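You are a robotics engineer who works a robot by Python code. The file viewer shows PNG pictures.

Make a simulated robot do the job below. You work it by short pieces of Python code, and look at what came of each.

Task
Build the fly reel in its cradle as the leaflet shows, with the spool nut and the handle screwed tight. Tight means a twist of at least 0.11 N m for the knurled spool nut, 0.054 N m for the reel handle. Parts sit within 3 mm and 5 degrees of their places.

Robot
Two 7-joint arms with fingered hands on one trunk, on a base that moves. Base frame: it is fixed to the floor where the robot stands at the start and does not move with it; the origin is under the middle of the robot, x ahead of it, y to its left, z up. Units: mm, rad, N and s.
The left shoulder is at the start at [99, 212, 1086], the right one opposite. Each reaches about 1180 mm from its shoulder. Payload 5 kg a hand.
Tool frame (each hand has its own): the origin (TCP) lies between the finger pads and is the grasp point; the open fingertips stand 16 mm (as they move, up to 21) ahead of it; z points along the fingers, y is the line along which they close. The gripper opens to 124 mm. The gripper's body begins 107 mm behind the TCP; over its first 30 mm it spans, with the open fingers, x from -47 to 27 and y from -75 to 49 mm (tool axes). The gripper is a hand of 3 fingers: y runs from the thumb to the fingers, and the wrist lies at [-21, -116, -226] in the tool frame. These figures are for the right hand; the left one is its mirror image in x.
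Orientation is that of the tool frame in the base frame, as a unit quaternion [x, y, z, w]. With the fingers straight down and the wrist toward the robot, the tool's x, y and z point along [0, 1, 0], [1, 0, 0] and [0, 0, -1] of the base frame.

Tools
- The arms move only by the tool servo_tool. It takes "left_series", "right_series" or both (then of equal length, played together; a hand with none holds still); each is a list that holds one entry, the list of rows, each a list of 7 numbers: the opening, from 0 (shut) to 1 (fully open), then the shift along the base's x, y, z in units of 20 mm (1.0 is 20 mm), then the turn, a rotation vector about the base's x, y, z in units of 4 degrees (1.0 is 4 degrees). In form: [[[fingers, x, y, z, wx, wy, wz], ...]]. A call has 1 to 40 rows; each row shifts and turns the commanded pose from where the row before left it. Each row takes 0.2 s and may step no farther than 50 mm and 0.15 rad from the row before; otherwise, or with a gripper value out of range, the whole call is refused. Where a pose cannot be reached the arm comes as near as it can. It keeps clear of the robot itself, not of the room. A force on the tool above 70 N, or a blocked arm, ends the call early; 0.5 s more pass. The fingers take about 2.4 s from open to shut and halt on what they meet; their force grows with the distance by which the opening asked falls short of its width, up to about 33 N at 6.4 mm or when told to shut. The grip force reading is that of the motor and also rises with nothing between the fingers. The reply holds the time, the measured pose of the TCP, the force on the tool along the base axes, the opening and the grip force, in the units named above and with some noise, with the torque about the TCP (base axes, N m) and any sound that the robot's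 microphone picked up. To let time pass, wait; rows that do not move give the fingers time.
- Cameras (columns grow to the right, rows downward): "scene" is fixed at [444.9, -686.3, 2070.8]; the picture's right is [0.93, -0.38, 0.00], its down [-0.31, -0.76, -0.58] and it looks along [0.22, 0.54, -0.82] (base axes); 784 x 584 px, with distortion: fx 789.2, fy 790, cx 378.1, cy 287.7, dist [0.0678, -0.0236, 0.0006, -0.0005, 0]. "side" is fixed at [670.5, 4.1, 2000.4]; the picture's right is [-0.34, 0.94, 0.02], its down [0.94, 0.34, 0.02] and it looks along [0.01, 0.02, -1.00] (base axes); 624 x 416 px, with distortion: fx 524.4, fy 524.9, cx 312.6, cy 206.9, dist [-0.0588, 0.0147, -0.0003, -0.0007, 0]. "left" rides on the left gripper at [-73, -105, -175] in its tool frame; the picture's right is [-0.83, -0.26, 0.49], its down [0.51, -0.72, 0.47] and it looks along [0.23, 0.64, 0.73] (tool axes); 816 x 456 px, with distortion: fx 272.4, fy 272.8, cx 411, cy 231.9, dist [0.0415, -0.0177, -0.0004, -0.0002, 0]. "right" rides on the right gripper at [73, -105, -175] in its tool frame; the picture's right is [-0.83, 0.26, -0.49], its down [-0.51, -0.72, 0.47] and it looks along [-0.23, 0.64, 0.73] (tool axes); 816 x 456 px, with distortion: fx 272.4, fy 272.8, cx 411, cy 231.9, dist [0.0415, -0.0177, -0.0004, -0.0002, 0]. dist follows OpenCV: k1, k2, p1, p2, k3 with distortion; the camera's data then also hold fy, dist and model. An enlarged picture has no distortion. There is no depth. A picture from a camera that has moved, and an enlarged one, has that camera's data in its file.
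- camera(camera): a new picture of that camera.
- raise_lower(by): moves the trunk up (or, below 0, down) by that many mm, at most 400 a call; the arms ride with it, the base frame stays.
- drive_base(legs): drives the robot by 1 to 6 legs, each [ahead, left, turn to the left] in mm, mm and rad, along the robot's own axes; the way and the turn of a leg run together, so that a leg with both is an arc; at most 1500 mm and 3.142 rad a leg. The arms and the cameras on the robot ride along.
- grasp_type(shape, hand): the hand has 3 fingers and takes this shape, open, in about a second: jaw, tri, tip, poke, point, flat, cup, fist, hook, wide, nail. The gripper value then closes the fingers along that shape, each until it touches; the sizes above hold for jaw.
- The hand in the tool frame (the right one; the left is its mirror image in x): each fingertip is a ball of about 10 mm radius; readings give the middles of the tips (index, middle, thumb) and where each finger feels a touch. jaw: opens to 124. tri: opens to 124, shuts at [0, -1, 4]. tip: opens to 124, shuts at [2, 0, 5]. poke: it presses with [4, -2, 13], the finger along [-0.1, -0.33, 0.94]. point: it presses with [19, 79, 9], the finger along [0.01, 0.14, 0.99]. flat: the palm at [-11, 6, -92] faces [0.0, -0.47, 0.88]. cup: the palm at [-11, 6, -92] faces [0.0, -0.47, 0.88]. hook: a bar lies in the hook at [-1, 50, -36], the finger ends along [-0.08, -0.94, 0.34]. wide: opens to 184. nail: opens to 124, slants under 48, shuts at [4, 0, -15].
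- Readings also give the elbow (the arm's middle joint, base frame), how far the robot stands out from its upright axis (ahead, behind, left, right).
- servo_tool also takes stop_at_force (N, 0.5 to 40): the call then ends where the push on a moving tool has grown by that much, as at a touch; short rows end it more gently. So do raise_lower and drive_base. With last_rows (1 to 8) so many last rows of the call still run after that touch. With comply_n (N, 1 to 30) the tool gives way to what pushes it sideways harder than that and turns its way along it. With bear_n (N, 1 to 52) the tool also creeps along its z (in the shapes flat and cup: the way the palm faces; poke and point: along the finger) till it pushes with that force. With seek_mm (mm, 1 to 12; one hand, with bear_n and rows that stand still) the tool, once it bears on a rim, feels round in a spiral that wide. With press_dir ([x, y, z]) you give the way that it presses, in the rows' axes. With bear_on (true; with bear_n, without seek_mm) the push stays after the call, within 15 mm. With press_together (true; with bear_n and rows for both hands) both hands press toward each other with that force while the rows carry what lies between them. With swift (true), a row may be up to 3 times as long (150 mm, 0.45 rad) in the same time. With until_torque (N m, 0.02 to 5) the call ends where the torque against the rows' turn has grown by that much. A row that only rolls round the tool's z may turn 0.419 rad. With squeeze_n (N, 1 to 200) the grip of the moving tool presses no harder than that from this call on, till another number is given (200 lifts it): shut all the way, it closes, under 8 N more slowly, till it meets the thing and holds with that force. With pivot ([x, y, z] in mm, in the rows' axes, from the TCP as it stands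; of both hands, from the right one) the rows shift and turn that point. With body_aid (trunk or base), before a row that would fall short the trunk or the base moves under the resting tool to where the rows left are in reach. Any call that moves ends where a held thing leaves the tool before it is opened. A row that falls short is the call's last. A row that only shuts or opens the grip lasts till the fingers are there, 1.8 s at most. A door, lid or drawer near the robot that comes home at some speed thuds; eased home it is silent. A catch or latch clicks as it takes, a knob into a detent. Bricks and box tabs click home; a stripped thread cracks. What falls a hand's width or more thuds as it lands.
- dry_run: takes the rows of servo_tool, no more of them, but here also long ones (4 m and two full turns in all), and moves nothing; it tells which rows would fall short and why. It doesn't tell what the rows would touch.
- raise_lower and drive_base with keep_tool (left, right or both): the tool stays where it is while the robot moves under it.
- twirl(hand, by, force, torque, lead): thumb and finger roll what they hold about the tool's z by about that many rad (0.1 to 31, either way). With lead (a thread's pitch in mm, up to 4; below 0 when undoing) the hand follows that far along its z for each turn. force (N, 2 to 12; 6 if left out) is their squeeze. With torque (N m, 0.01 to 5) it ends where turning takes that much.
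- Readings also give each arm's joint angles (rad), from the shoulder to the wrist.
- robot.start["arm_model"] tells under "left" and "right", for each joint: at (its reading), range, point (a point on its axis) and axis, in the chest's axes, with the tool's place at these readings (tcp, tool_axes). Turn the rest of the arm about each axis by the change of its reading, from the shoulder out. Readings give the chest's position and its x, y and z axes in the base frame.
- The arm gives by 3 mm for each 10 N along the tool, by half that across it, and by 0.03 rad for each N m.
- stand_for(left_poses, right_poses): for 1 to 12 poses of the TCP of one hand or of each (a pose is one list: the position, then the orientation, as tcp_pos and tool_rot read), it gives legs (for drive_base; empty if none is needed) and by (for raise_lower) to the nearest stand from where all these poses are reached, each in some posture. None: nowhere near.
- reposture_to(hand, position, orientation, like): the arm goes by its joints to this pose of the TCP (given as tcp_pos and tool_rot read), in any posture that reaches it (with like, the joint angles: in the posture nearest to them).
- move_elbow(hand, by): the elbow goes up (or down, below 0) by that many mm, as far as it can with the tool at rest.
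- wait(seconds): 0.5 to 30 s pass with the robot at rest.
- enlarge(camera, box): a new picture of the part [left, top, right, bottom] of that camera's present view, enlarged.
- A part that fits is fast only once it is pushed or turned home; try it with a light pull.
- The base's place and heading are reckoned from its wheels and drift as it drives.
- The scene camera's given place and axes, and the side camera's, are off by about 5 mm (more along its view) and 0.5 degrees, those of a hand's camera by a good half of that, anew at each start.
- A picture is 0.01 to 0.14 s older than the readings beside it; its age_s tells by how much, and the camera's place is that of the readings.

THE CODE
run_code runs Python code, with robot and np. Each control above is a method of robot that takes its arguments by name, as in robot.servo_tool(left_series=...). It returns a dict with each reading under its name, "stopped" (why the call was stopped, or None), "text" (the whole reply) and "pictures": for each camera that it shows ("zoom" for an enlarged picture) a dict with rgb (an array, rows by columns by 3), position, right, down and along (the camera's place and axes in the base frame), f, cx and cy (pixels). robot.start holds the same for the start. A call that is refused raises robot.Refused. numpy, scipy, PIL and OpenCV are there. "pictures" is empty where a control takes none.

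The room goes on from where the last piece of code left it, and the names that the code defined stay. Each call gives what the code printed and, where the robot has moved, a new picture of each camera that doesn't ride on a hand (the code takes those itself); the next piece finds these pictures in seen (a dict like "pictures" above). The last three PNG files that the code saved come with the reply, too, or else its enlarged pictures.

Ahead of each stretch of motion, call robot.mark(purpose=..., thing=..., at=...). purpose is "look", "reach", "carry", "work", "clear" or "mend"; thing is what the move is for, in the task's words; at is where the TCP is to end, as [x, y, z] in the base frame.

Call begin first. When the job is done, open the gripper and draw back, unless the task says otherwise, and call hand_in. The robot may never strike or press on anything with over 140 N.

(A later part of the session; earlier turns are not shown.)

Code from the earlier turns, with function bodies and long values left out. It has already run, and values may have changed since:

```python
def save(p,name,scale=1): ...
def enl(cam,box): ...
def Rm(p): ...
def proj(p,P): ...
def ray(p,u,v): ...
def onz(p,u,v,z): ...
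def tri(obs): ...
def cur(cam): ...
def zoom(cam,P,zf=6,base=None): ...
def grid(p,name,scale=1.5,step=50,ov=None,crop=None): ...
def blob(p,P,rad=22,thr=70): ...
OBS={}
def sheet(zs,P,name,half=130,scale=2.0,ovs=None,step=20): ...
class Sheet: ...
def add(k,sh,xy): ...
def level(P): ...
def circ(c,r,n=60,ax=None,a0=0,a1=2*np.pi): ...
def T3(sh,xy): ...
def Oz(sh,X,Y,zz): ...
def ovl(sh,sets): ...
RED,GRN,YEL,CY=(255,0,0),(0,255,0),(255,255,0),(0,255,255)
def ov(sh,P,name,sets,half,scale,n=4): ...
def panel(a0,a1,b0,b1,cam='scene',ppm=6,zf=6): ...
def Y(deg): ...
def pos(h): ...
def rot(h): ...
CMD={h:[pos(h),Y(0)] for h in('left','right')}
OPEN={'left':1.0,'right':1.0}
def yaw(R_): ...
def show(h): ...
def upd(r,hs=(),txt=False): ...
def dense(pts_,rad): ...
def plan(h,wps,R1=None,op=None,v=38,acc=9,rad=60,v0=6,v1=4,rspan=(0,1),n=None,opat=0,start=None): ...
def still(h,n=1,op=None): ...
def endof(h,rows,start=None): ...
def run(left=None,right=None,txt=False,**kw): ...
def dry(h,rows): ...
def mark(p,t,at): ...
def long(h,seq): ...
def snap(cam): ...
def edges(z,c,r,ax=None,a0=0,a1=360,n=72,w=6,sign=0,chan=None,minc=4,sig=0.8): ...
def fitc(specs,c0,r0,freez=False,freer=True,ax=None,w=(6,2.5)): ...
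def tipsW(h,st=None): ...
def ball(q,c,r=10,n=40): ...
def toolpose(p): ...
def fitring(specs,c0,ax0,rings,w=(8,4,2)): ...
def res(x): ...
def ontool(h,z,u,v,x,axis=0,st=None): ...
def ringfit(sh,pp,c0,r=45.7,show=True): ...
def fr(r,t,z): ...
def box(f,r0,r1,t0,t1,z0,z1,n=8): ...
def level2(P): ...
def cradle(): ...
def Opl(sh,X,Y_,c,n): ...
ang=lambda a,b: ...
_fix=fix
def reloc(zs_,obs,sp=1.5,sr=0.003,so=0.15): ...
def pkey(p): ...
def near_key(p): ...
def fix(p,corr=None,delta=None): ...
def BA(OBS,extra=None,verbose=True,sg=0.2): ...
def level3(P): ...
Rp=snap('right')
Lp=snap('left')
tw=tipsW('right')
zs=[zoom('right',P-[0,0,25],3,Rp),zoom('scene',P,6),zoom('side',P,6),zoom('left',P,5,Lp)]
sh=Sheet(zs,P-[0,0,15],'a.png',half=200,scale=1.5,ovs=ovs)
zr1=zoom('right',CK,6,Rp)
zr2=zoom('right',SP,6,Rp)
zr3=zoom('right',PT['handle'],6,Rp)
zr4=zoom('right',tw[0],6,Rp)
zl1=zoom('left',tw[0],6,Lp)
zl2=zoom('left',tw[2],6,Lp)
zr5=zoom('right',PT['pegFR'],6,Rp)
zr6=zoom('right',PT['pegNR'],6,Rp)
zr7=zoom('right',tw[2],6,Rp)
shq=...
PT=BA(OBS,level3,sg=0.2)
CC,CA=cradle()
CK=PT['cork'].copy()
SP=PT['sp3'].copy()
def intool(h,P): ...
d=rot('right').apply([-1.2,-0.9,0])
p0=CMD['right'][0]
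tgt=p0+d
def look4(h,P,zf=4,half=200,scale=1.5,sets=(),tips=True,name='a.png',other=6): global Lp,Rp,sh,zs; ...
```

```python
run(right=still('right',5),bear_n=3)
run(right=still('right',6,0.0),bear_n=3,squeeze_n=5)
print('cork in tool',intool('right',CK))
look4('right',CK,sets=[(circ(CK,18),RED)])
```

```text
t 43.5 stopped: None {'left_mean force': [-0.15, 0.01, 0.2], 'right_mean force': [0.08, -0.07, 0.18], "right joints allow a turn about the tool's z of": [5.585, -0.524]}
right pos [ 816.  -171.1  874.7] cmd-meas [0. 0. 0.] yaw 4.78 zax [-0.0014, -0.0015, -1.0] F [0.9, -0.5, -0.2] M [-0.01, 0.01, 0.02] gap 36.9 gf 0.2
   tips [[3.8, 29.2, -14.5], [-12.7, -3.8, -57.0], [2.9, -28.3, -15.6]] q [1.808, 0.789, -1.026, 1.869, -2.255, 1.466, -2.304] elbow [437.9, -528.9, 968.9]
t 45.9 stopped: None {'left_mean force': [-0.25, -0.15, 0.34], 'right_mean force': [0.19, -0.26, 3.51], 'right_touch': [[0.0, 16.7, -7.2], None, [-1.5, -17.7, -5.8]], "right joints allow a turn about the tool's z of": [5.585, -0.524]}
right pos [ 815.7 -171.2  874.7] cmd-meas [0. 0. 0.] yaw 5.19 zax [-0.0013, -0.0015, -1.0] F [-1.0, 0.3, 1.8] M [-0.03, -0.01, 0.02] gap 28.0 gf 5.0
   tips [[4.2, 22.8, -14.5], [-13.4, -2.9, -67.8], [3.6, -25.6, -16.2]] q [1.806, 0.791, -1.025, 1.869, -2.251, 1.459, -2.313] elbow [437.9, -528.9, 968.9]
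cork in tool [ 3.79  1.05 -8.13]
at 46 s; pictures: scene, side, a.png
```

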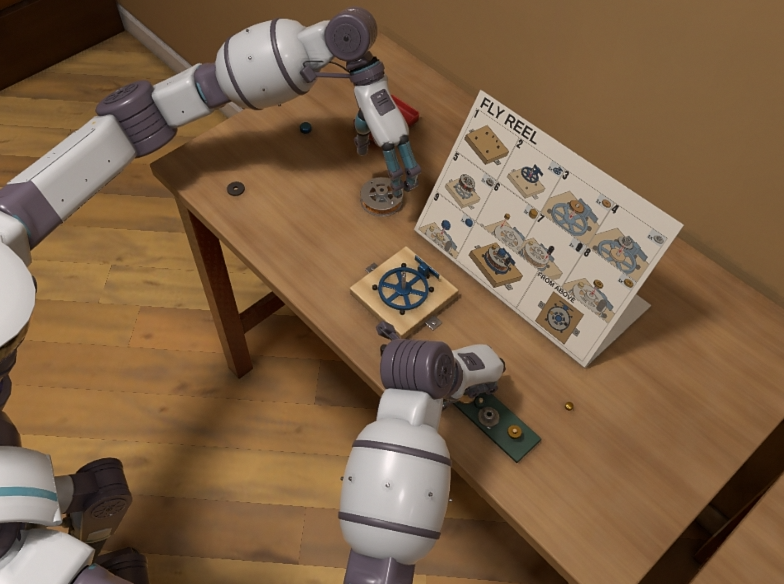

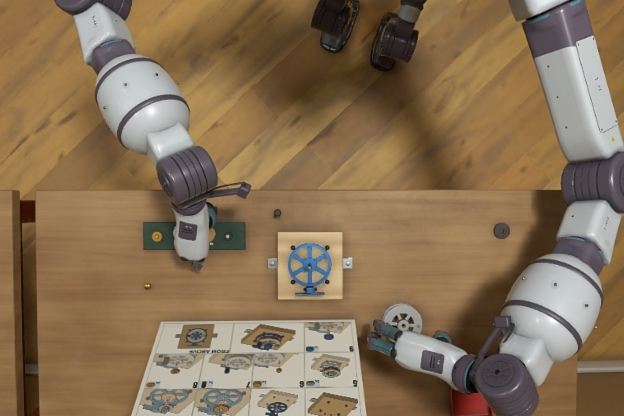

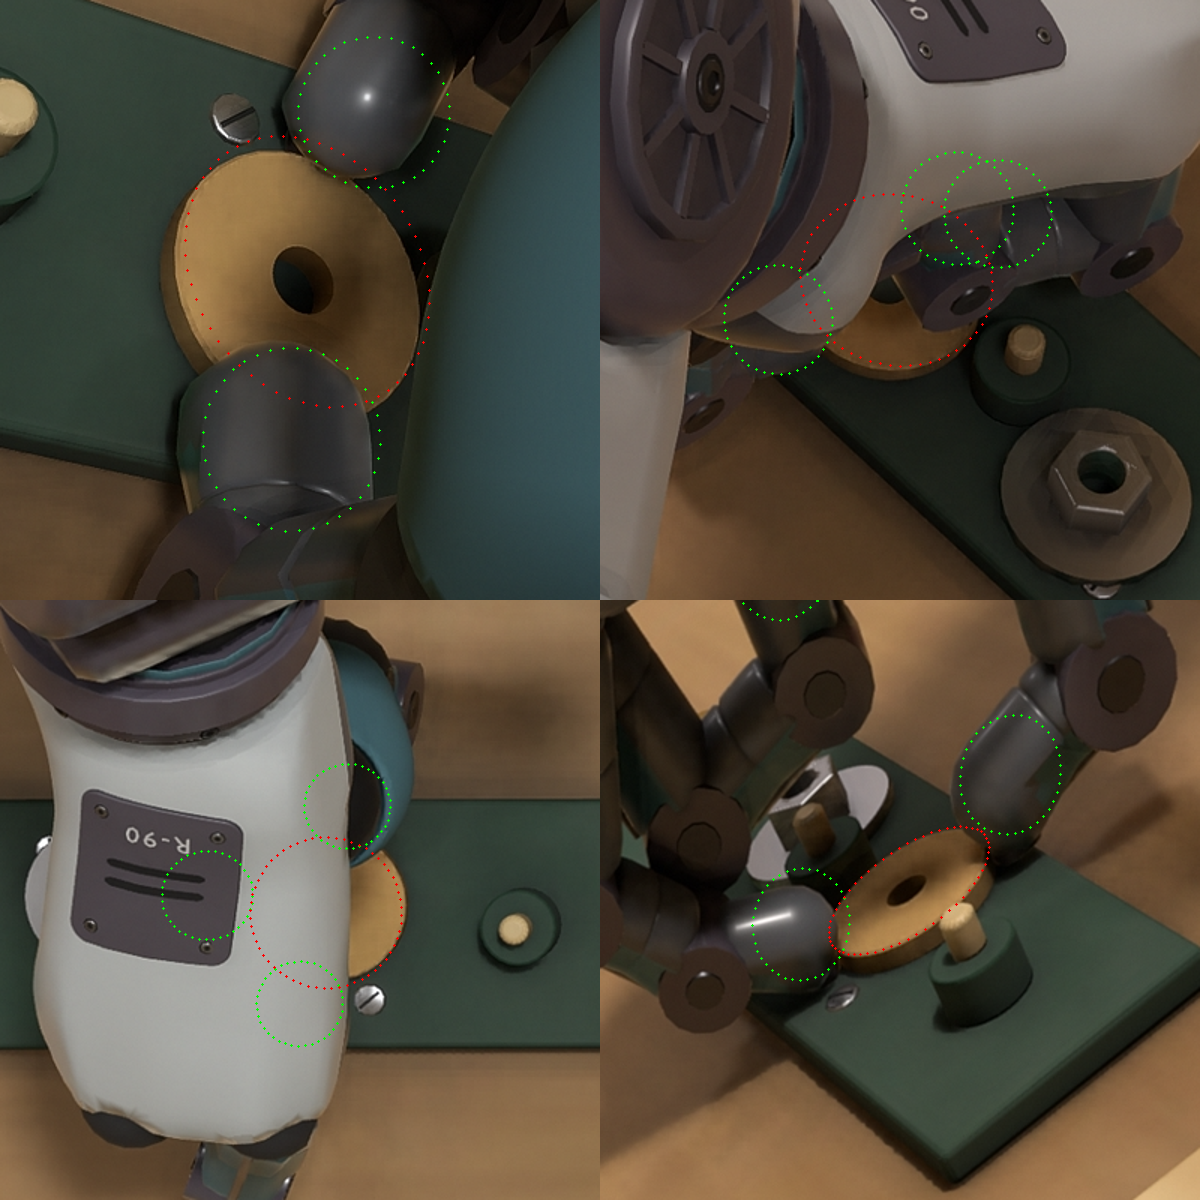

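```python
def raw(z): return _fix(z)
def tool_of_pic(z,P,h='right'): return intool(h,P)
c0=fitc([(zs[0],dict())],Oz(sh,304,280,882.8),4.3,freer=False,w=(4,2)); print(c0[:4],intool('right',c0[0]))
mark('carry','drag washer',[SP[0],SP[1],893])
p0=CMD['right'][0]
run(right=plan('right',[p0+[0,0,24]],v=8,acc=4,v0=4,v1=6))
hc=pos('right')+rot('right').apply(np.array([5.0,-1.0,-8.1]))
look4('right',hc,sets=[(circ(hc,18),RED),(circ(hc,4.3,20),CY)],tips=False)
```

```text
(array([ 814.06, -166.89,  882.8 ]), 4.3, np.float64(0.137), 72) [ 4.43 -1.26 -8.1 ]
t 47.1 stopped: None {'right_touch': [[-0.3, 17.4, -6.5], None, [-1.9, -18.0, -7.0]], "right joints allow a turn about the tool's z of": [5.585, -0.524]}
right pos [ 815.5 -171.3  897.6] cmd-meas [0.2 0.1 1.1] yaw 5.19 zax [-0.0013, -0.0015, -1.0] F [0.2, 0.2, -0.2] M [-0.03, -0.03, -0.01] gap 27.3 gf 4.9
   tips [[4.2, 22.8, -14.5], [-13.4, -2.9, -67.8], [3.6, -25.6, -16.2]] q [1.838, 0.789, -1.012, 1.869, -2.225, 1.489, -2.321] elbow [442.0, -530.8, 975.8]
at 47 s; pictures: scene, side, a.png
```

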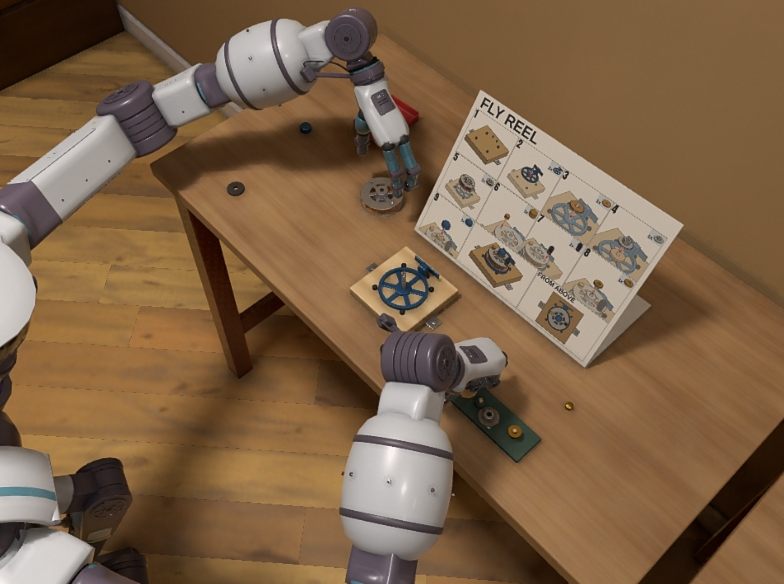

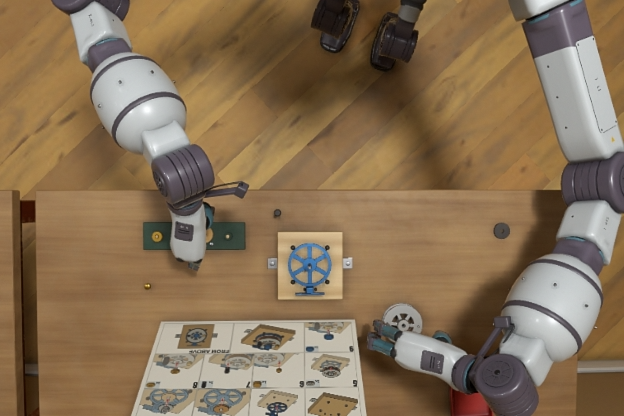

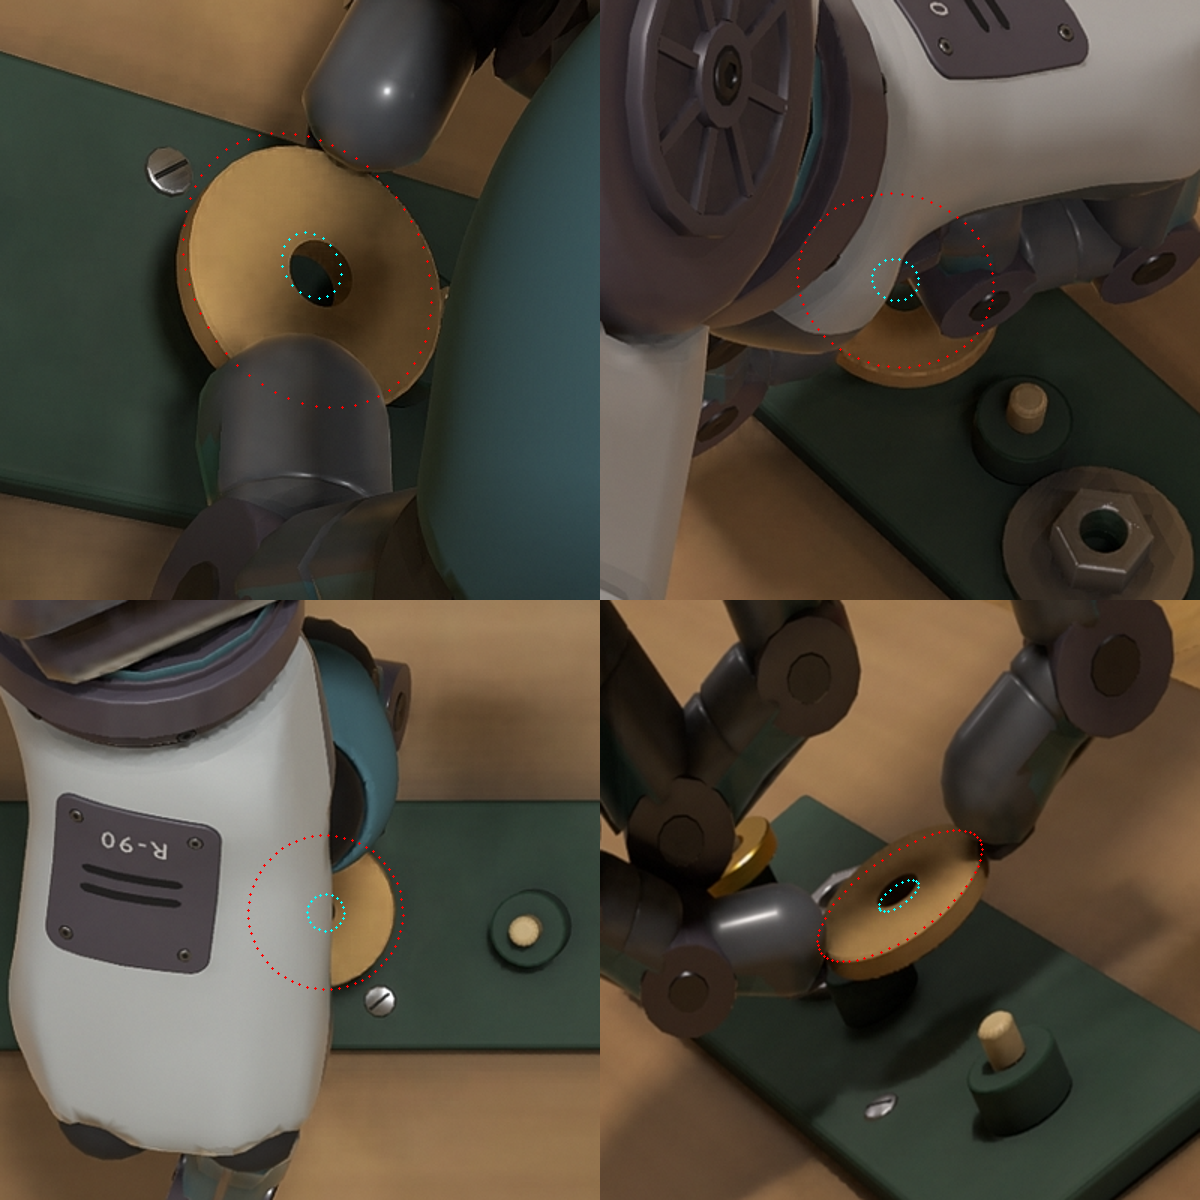

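```python
for p,x in[((810,678),-2),((860,672),-2),((810,737),-2),((682,828),-2),((690,993),14),((1115,665),14)]: print(p,ontool('right',*sh(*p),x))
w=T3(sh,[(321,273),(899,893)]); WO=intool('right',w[0]); print(w,WO)
dry('right',long('right',[([812,-165,975],5),([800,57,975],-20),([800,57,893],-20)]))
tgt=SP-Y(-20).apply(WO); tgt[2]=945.5
p0=CMD['right'][0]
run(right=plan('right',[[p0[0],p0[1]+8,975],[tgt[0],tgt[1]-3,978],tgt],-20,v=28,acc=6,v0=6,v1=3,rad=45,rspan=(0.1,0.92)))
hc=pos('right')+rot('right').apply(WO)
look4('right',hc-[0,0,5],sets=[(circ(hc,18),RED),(circ(hc,4.3,20),CY),(circ(SP,2,12),GRN),(circ(PT['hub3'],14.6),YEL)],tips=False)
```

```text
(810, 678) [ -2.    -2.63 -47.68]
(860, 672) [ -2.   -11.18 -43.45]
(810, 737) [ -2.     1.77 -39.17]
(682, 828) [ -2.    30.32 -39.07]
(690, 993) [ 14.    42.2  -19.01]
(1115, 665) [ 14.   -52.21 -24.87]
(array([ 813.93, -167.94,  905.49]), array([0.02, 0.02])) [ 3.48 -1.27 -7.89]
every row is in reach
right fingertips at the last pose, as now bent (base frame): [[824.0, 53.0, 905.0], [793.0, 46.0, 959.0], [777.0, 69.0, 907.0]]
t 50.4 stopped: None {'right_touch': [[-1.8, 16.7, -5.4], None, [-3.1, -18.2, -6.3]], "right joints allow a turn about the tool's z of": [4.712, -1.222]}
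right pos [802.7  57.6 942.7] cmd-meas [-2.15 -0.68  2.8 ] yaw -20.20 zax [-0.001, -0.0056, -1.0] F [0.0, 0.1, -0.2] M [-0.01, -0.03, -0.02] gap 27.2 gf 4.5
   tips [[4.2, 22.8, -14.5], [-13.0, -2.9, -69.5], [3.6, -25.6, -16.2]] q [2.217, 0.347, -1.424, 1.703, -2.189, 1.778, -1.552] elbow [561.4, -341.6, 1103.1]
at 50 s; pictures: scene, side, a.png
```

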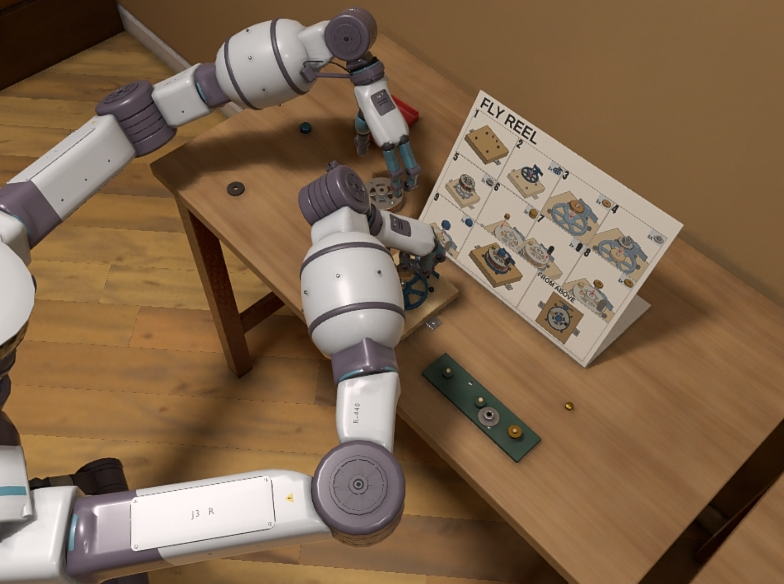

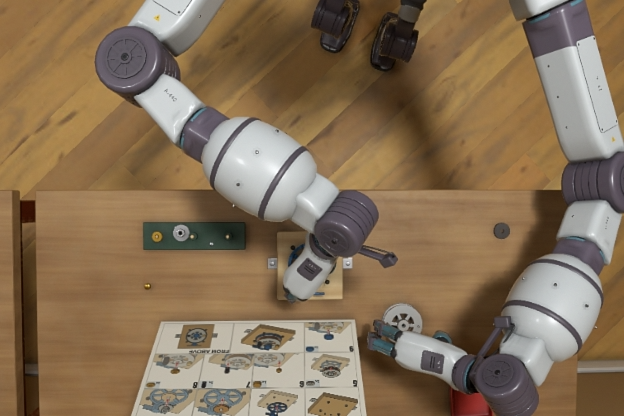

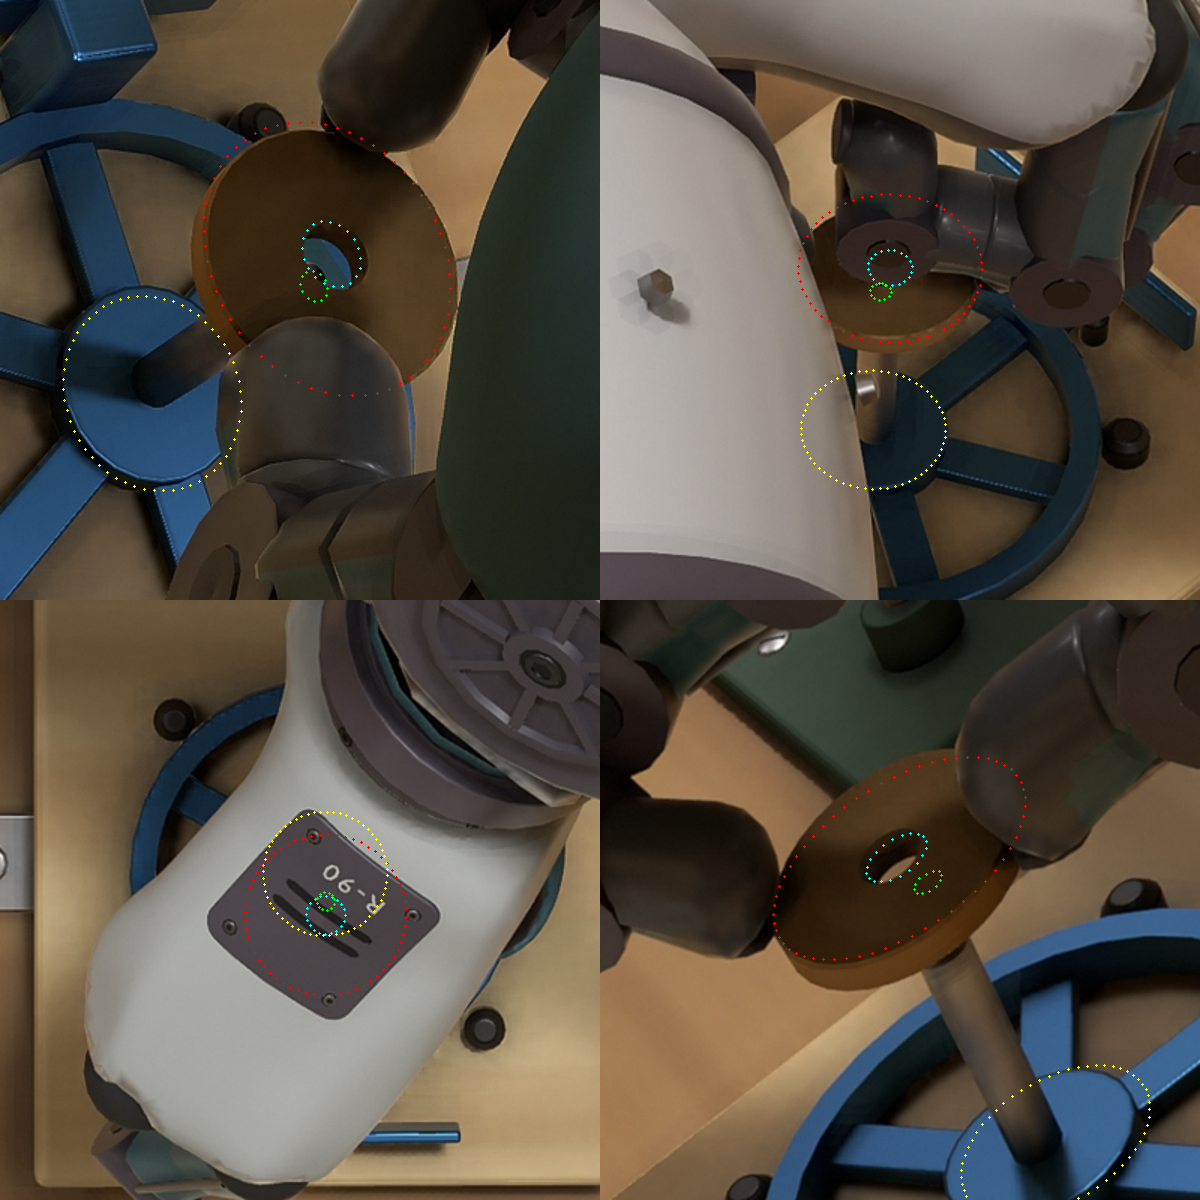

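```python
def setreloc(base,zlist,obs,**kw):
    x=reloc(zlist,obs,**kw); base['reloc']=zlist[0]['reloc']; return x
_zoom=zoom
def zoom(cam,P,zf=6,base=None):
    b=base or cur(cam); b['cam']=cam; p=dict(fix(b)); z=_zoom(cam,P,zf,p)
    if b.get('reloc') is not None: z['reloc']=b['reloc']
    return z
HUB=np.array([SP[0]-0.1,SP[1]+0.1,PT['hub3'][2]])
def hubobs(z,w=(12,6,2.5),**kw):
    c,r,md,n,E=fitc([(z,kw)],HUB,14.6,w=w,freer=False); print('hub',z['cam'],c-HUB,md,n); return (z,*proj(fix(z),c),HUB)
zl=zoom('left',HUB+[0,0,20],3.5,Lp); zr=zoom('right',HUB+[0,0,20],3,Rp)
shq=Sheet([zr,zl],HUB+[0,0,15],'a.png',half=220,scale=1.5,ovs=[[(proj(fix(z),pegs_),GRN),(proj(fix(z),circ(HUB,14.6)),YEL)] for z in(zr,zl) for pegs_ in [np.array([PT[k] for k in ['pegNL','pegNR','pegFL','pegFR','pinL','pinR']])]])
print(Lp['position'],near_key(Lp))
```

```text
[ 758.4  371.7 1138.8] None
at 50 s; pictures: a.png
```

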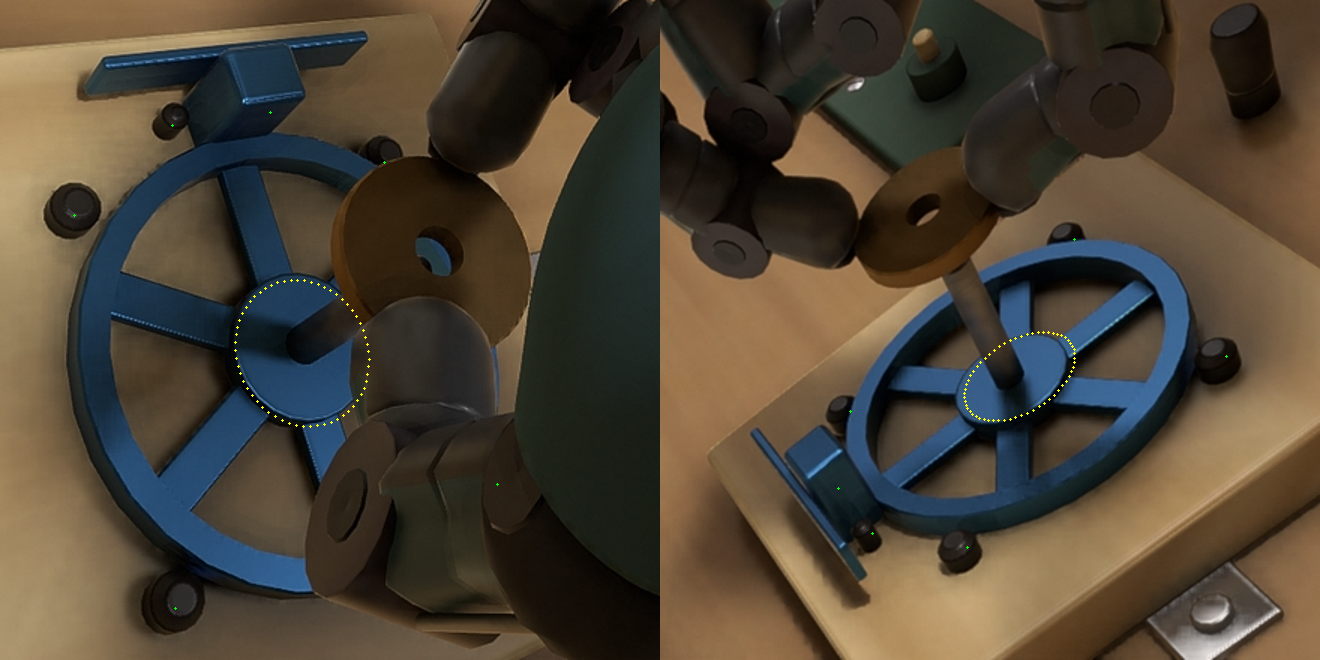

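```python
zr0,zl0=zs[0],zs[3]
ob=[(*shq(73,210),PT['pegFL']),(*shq(174,603),PT['pegNL']),(*shq(170,121),PT['pinL'])]
setreloc(Rp,[zr,zr0],ob)
h_=hubobs(zr0,w=(4,2.5),a0=30,a1=220); setreloc(Rp,[zr,zr0],ob+[h_]*3)
ob=[(*shq(1218,360),PT['pegNL']),(*shq(959,551),PT['pegFL'])]
setreloc(Lp,[zl,zl0],ob)
h_=hubobs(zl,w=(3,2)); setreloc(Lp,[zl,zl0],ob+[h_]*3)
zr=zoom('right',hc,6,Rp); zl=zoom('left',hc-[0,0,8],6,Lp)
w=T3(sh,[(336,258),(892,863)]); print(w)
rimR=[(312,131),(250,150),(212,205),(207,260),(225,320),(410,175),(450,240),(457,300),(440,355)]
rimL=[(777,920),(790,868),(840,805),(900,762),(945,749),(820,963),(880,955),(940,918),(990,865)]
x=ringfit(sh,rimR+rimL,w[0],18); ax=np.array([x[3],x[4],1.]); ax/=np.linalg.norm(ax)
c,ax,md,n,E=fitring([(zr,4.3,0,dict()),(zl,4.3,0,dict()),(zr,18,-0.3,dict(a0=-130,a1=-30)),(zr,18,-0.3,dict(a0=0,a1=40,n=20)),(zr,18,-3.7,dict(a0=70,a1=130,n=30)),(zl,18,-0.3,dict(a0=-120,a1=-30)),(zl,18,-3.7,dict(a0=30,a1=130))],x[:3],ax,None,w=(5,3)); print(c,ax.round(3).tolist(),md,n)
print('hole bottom - spindle top',c-4*ax-SP,'in tool',intool('right',c))
sets=[(circ(c,17.7,ax=ax),RED),(circ(c,4.3,20,ax=ax),CY),(circ(c-4*ax,4.3,20,ax=ax),YEL),(circ(c-3.7*ax,18,ax=ax),YEL),(np.linspace(SP,HUB,20),GRN),(circ(SP-[0,0,10],4,16),GRN)]
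shq=Sheet([zr,zl],[hc,hc-[0,0,8]],'a.png',half=220,scale=1.5,ovs=[[(proj(fix(z),s),col) for s,col in sets] for z in(zr,zl)])
```

```text
reloc [-0.03 -0.06 -0.09] [-0.9  -0.45 -0.1 ] [-0.15  0.12 -0.04 -0.05  0.19 -0.07]
hub right [ 0.26 -0.06  0.  ] 0.059 72
reloc [ 0.04 -0.08 -0.16] [-1.03 -0.45 -0.18] [-0.16  0.04  0.05 -0.16  0.17 -0.18 -0.02  0.1  -0.02  0.1  -0.02  0.1 ]
reloc [-0.  0.  0.] [-2.03 -0.28 -0.43] [-0.    0.    0.02 -0.01]
hub left [-0.09 -0.29  0.  ] 0.136 65
reloc [0.09 0.02 0.09] [-1.95 -0.34 -0.61] [ 0.05 -0.07  0.   -0.11 -0.01  0.06 -0.01  0.06 -0.01  0.06]
(array([801.91,  59.14, 948.48]), array([0.07, 0.07]))
[801.086, 60.006, 949.911, 0.066, 0.042] [ 0.33 -0.28 -0.3   0.19  0.87  1.03  0.53 -0.17 -0.28 -0.29 -0.27 -0.24  0.26 -0.18 -0.18  0.26 -0.13 -0.32]
[801.52  60.27 949.92] [0.042, 0.112, 0.993] 0.099 389
hole bottom - spindle top [ 0.81 -0.79  1.25] in tool [ 2.06 -2.02 -7.23]
at 50 s; pictures: a.png
```

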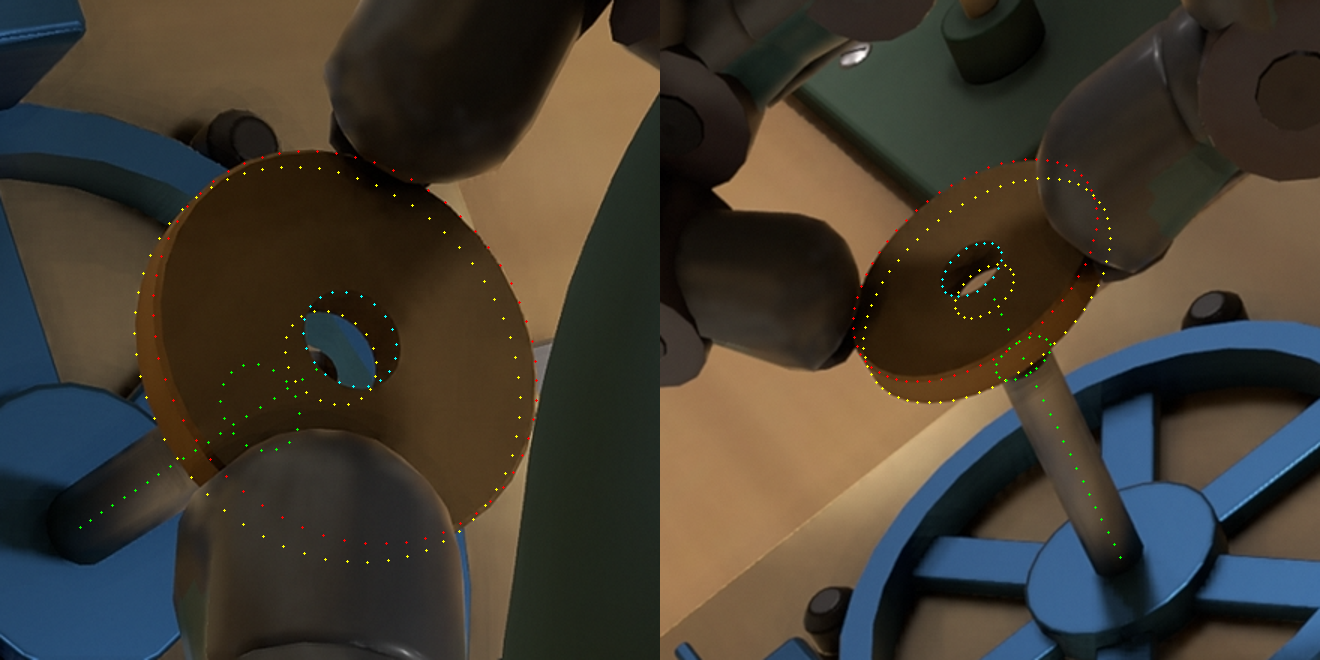

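```python
o=OPEN['right']
def rowsmm(h,steps,op=None): return [[float(OPEN[h] if op is None else op),*(np.array(s[:3],float)/20).tolist(),*((np.array(s[3:],float)/4).tolist() if len(s)>3 else [0,0,0])] for s in steps]
run(right=rowsmm('right',[(-0.9,0.55,-0.5),(0,0,-2)]+[(0,0,-3)]*4+[(0,0,-5)]*6+[(0,0,-3),(0,0,-2),(0,0,-1.5),(0,0,-1)]),stop_at_force=2.5)
hc=pos('right')+rot('right').apply([2.06,-2.02,-7.23]); print(hc)
look4('right',hc+[0,0,10],zf=3,other=4,sets=[(circ(HUB+[0,0,4],18),RED),(circ(SP,2,12),GRN)],tips=False)
```

```text
t 54.1 stopped: stopped in row 16 (right hand): the force on the tool changed by as much as was asked; the commanded pose now lies on the row's line, as far along as the tool got {'right_touch': [[0.3, 17.4, -7.2], None, [-1.9, -17.5, -6.4]], "right joints allow a turn about the tool's z of": [5.061, -1.222], 'stopped in row 16 (right hand)': "the force on the tool changed by as much as was asked; the commanded pose now lies on the row's line, as far along as the tool got"}
right pos [800.3  57.9 895.2] cmd-meas [0. 0. 0.] yaw -20.20 zax [0.0006, -0.0044, -1.0] F [1.0, -0.2, 0.6] M [0.0, 0.04, 0.01] gap 27.2 gf 5.0
   tips [[5.1, 23.0, -14.2], [-13.0, -2.9, -69.5], [3.6, -25.6, -16.2]] q [2.166, 0.354, -1.464, 1.721, -2.236, 1.738, -1.517] elbow [558.4, -345.2, 1077.5]
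[799.11  60.56 902.42]
at 54 s; pictures: scene, side, a.png
```

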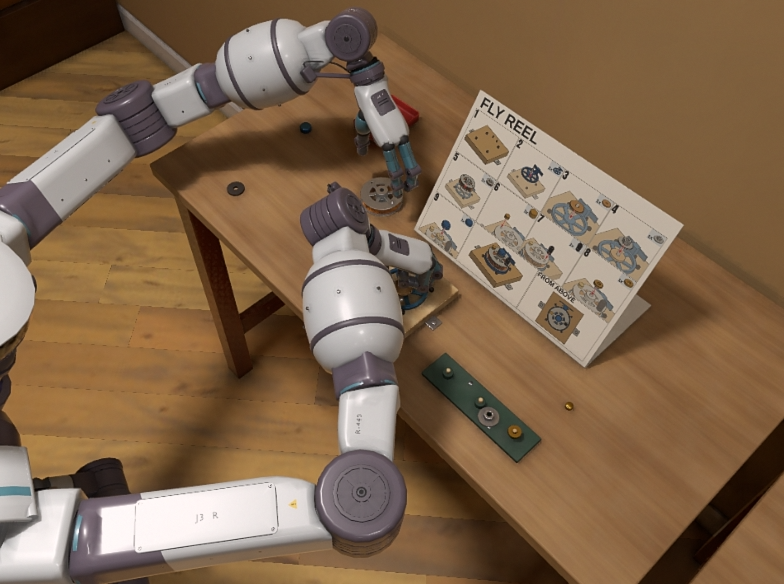

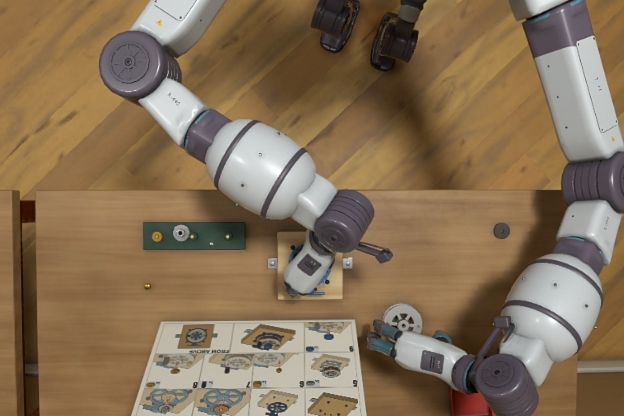

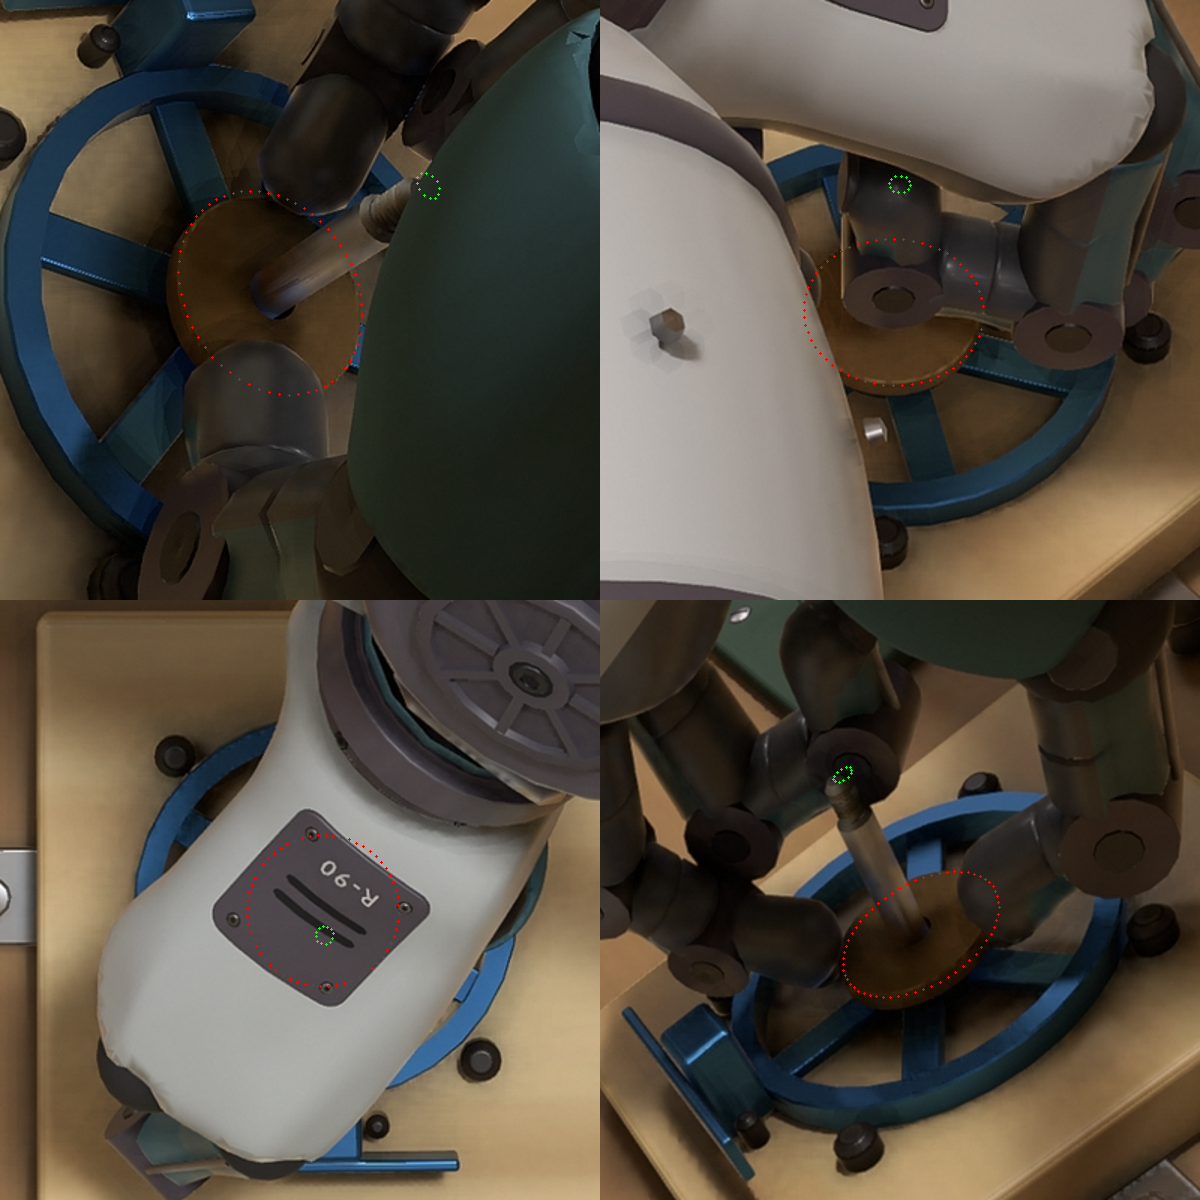

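```python
CL=PT['clutch'].copy()
mark('clear','drag washer',[800,55,965])
d=rot('right').apply([-1.5,0,0])
run(right=rowsmm('right',[(0,0,0),(0,0,0),(d[0]/2,d[1]/2,0.5),(d[0]/2,d[1]/2,2)],op=0.31))
look4('right',HUB+[0,0,25],zf=3,other=4,sets=[(circ(HUB+[0,0,4],18),RED),(circ(SP,2,12),GRN)],tips=False)
```

```text
t 56.3 stopped: None {"right joints allow a turn about the tool's z of": [5.061, -1.222]}
right pos [800.3  57.5 897.7] cmd-meas [-0.52 -1.01  0.  ] yaw -20.20 zax [0.0006, -0.0044, -1.0] F [-0.2, -0.1, 0.2] M [-0.03, -0.02, 0.01] gap 37.8 gf 0.0
   tips [[3.5, 28.0, -14.0], [-12.5, -4.3, -56.6], [3.6, -30.0, -15.9]] q [2.169, 0.356, -1.463, 1.723, -2.232, 1.742, -1.518] elbow [559.4, -345.3, 1076.4]
at 56 s; pictures: scene, side, a.png
```

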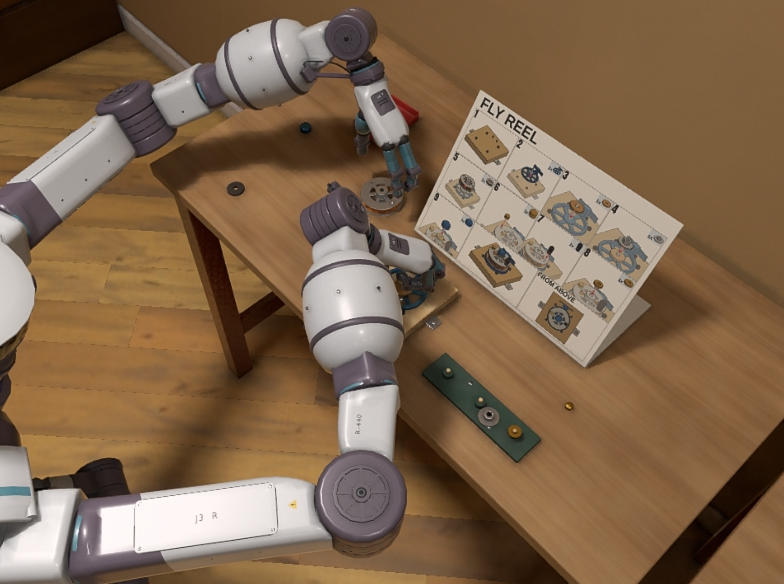

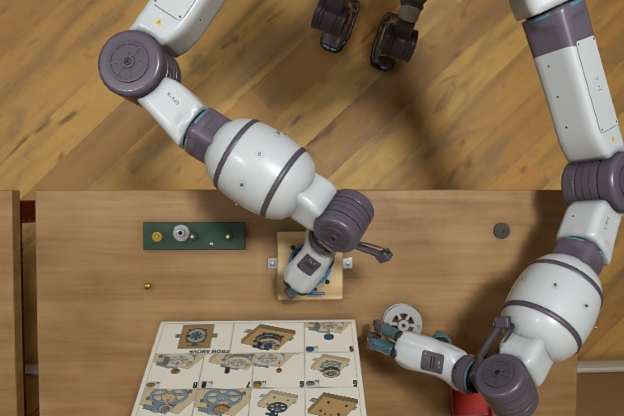

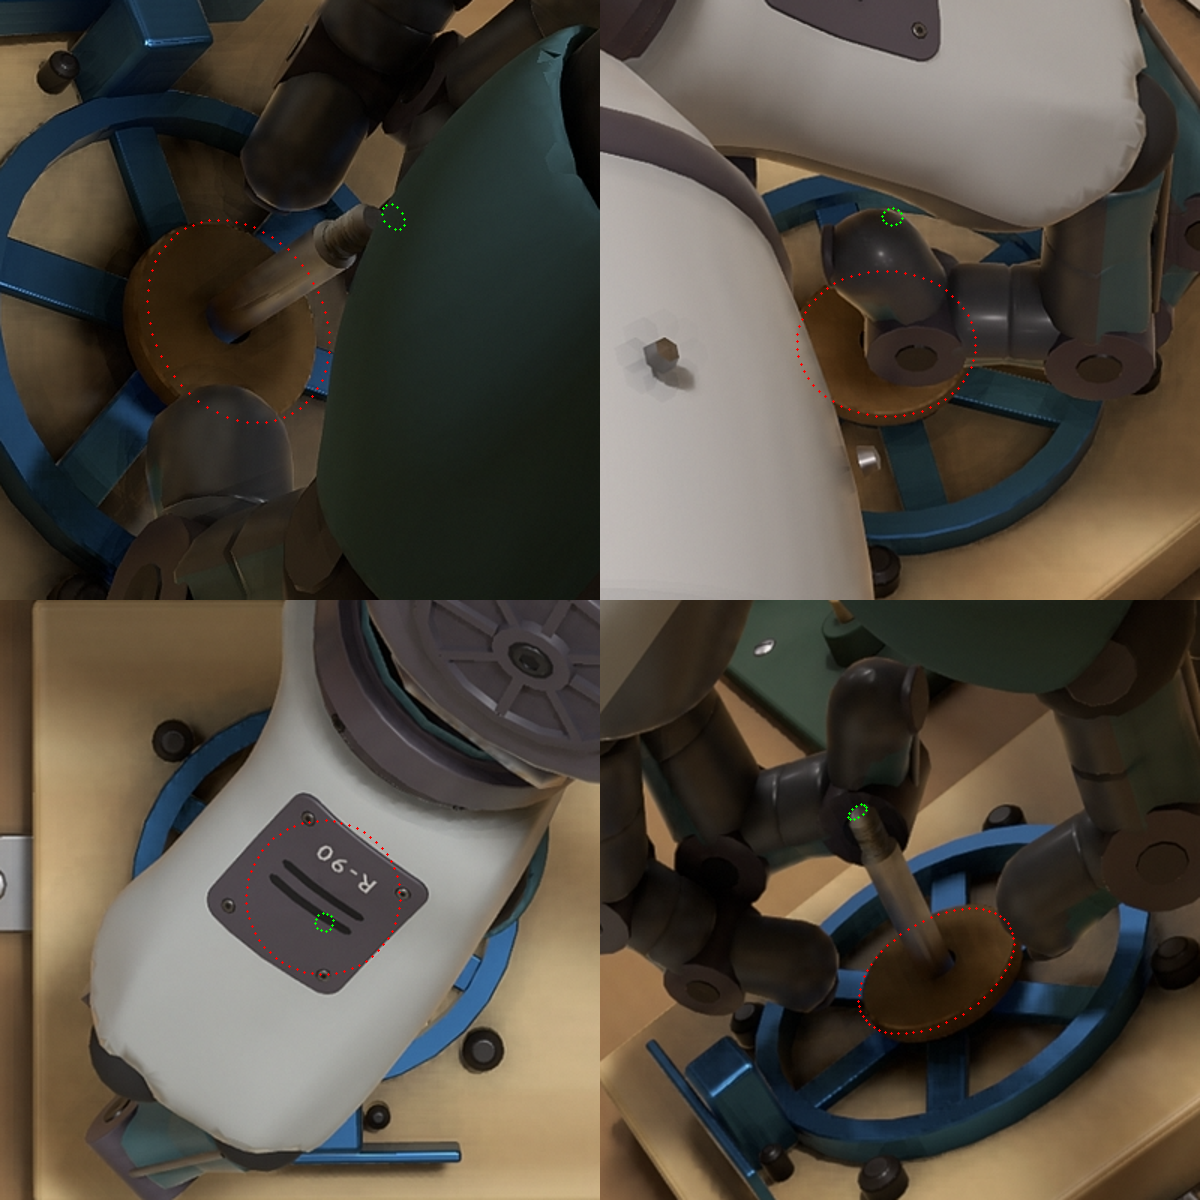

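```python
tgt=CL-Y(-15).apply([3.3,0,0]); tgt[2]=905
p0=CMD['right'][0]; d=rot('right').apply([-3,0,0])
run(right=plan('right',[[p0[0]+d[0],p0[1]+d[1],935]],v=12,acc=4,v0=4,v1=12))
mark('reach','clutch',[tgt[0],tgt[1],875])
p0=CMD['right'][0]
run(right=plan('right',[[p0[0],p0[1],985],[tgt[0],tgt[1],975],tgt],-15,op=0.31,v=32,acc=7,v0=10,v1=4,rad=50,rspan=(0.15,.9)))
print('clutch in tool',intool('right',CL))
look4('right',CL,zf=4,sets=[(circ(CL-[0,0,8.3],17.5),RED),(circ(CL,4.3,20),CY)])
zt=[zoom('side',HUB,6),zoom('scene',HUB+[0,0,15],6),zoom('left',HUB+[0,0,20],4,Lp),zoom('right',HUB+[0,0,20],3,Rp)]
sht=Sheet(zt,HUB+[0,0,15],'b.png',half=200,scale=1.5,ovs=[[(proj(fix(z),circ(HUB+[0,0,4],18)),RED),(proj(fix(z),SP),GRN)] for z in zt])
```

```text
t 57.8 stopped: None {"right joints allow a turn about the tool's z of": [4.887, -1.222]}
right pos [799.3  54.8 934.5] cmd-meas [-0.55 -1.12  0.5 ] yaw -20.20 zax [0.0006, -0.0044, -1.0] F [0.0, -0.2, 0.0] M [0.0, 0.0, -0.01] gap 37.8 gf 0.0
   tips [[3.5, 28.0, -14.0], [-12.5, -4.3, -56.6], [3.6, -30.0, -15.9]] q [2.21, 0.358, -1.435, 1.719, -2.192, 1.77, -1.539] elbow [560.1, -347.5, 1099.2]
t 61.3 stopped: None {"right joints allow a turn about the tool's z of": [5.236, -0.873]}
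right pos [ 829.7 -224.2  904.7] cmd-meas [0.83 0.9  0.3 ] yaw -15.11 zax [0.0008, -0.0044, -1.0] F [-0.3, 0.3, -0.5] M [0.03, -0.02, -0.03] gap 37.8 gf 0.1
   tips [[3.5, 28.0, -14.0], [-12.5, -4.3, -56.6], [3.6, -30.0, -15.9]] q [2.128, 0.866, -1.389, 1.838, -2.19, 1.48, -1.925] elbow [435.3, -552.1, 1070.6]
clutch in tool [ 4.44  0.54 14.62]
at 61 s; pictures: scene, side, a.png, b.png
```

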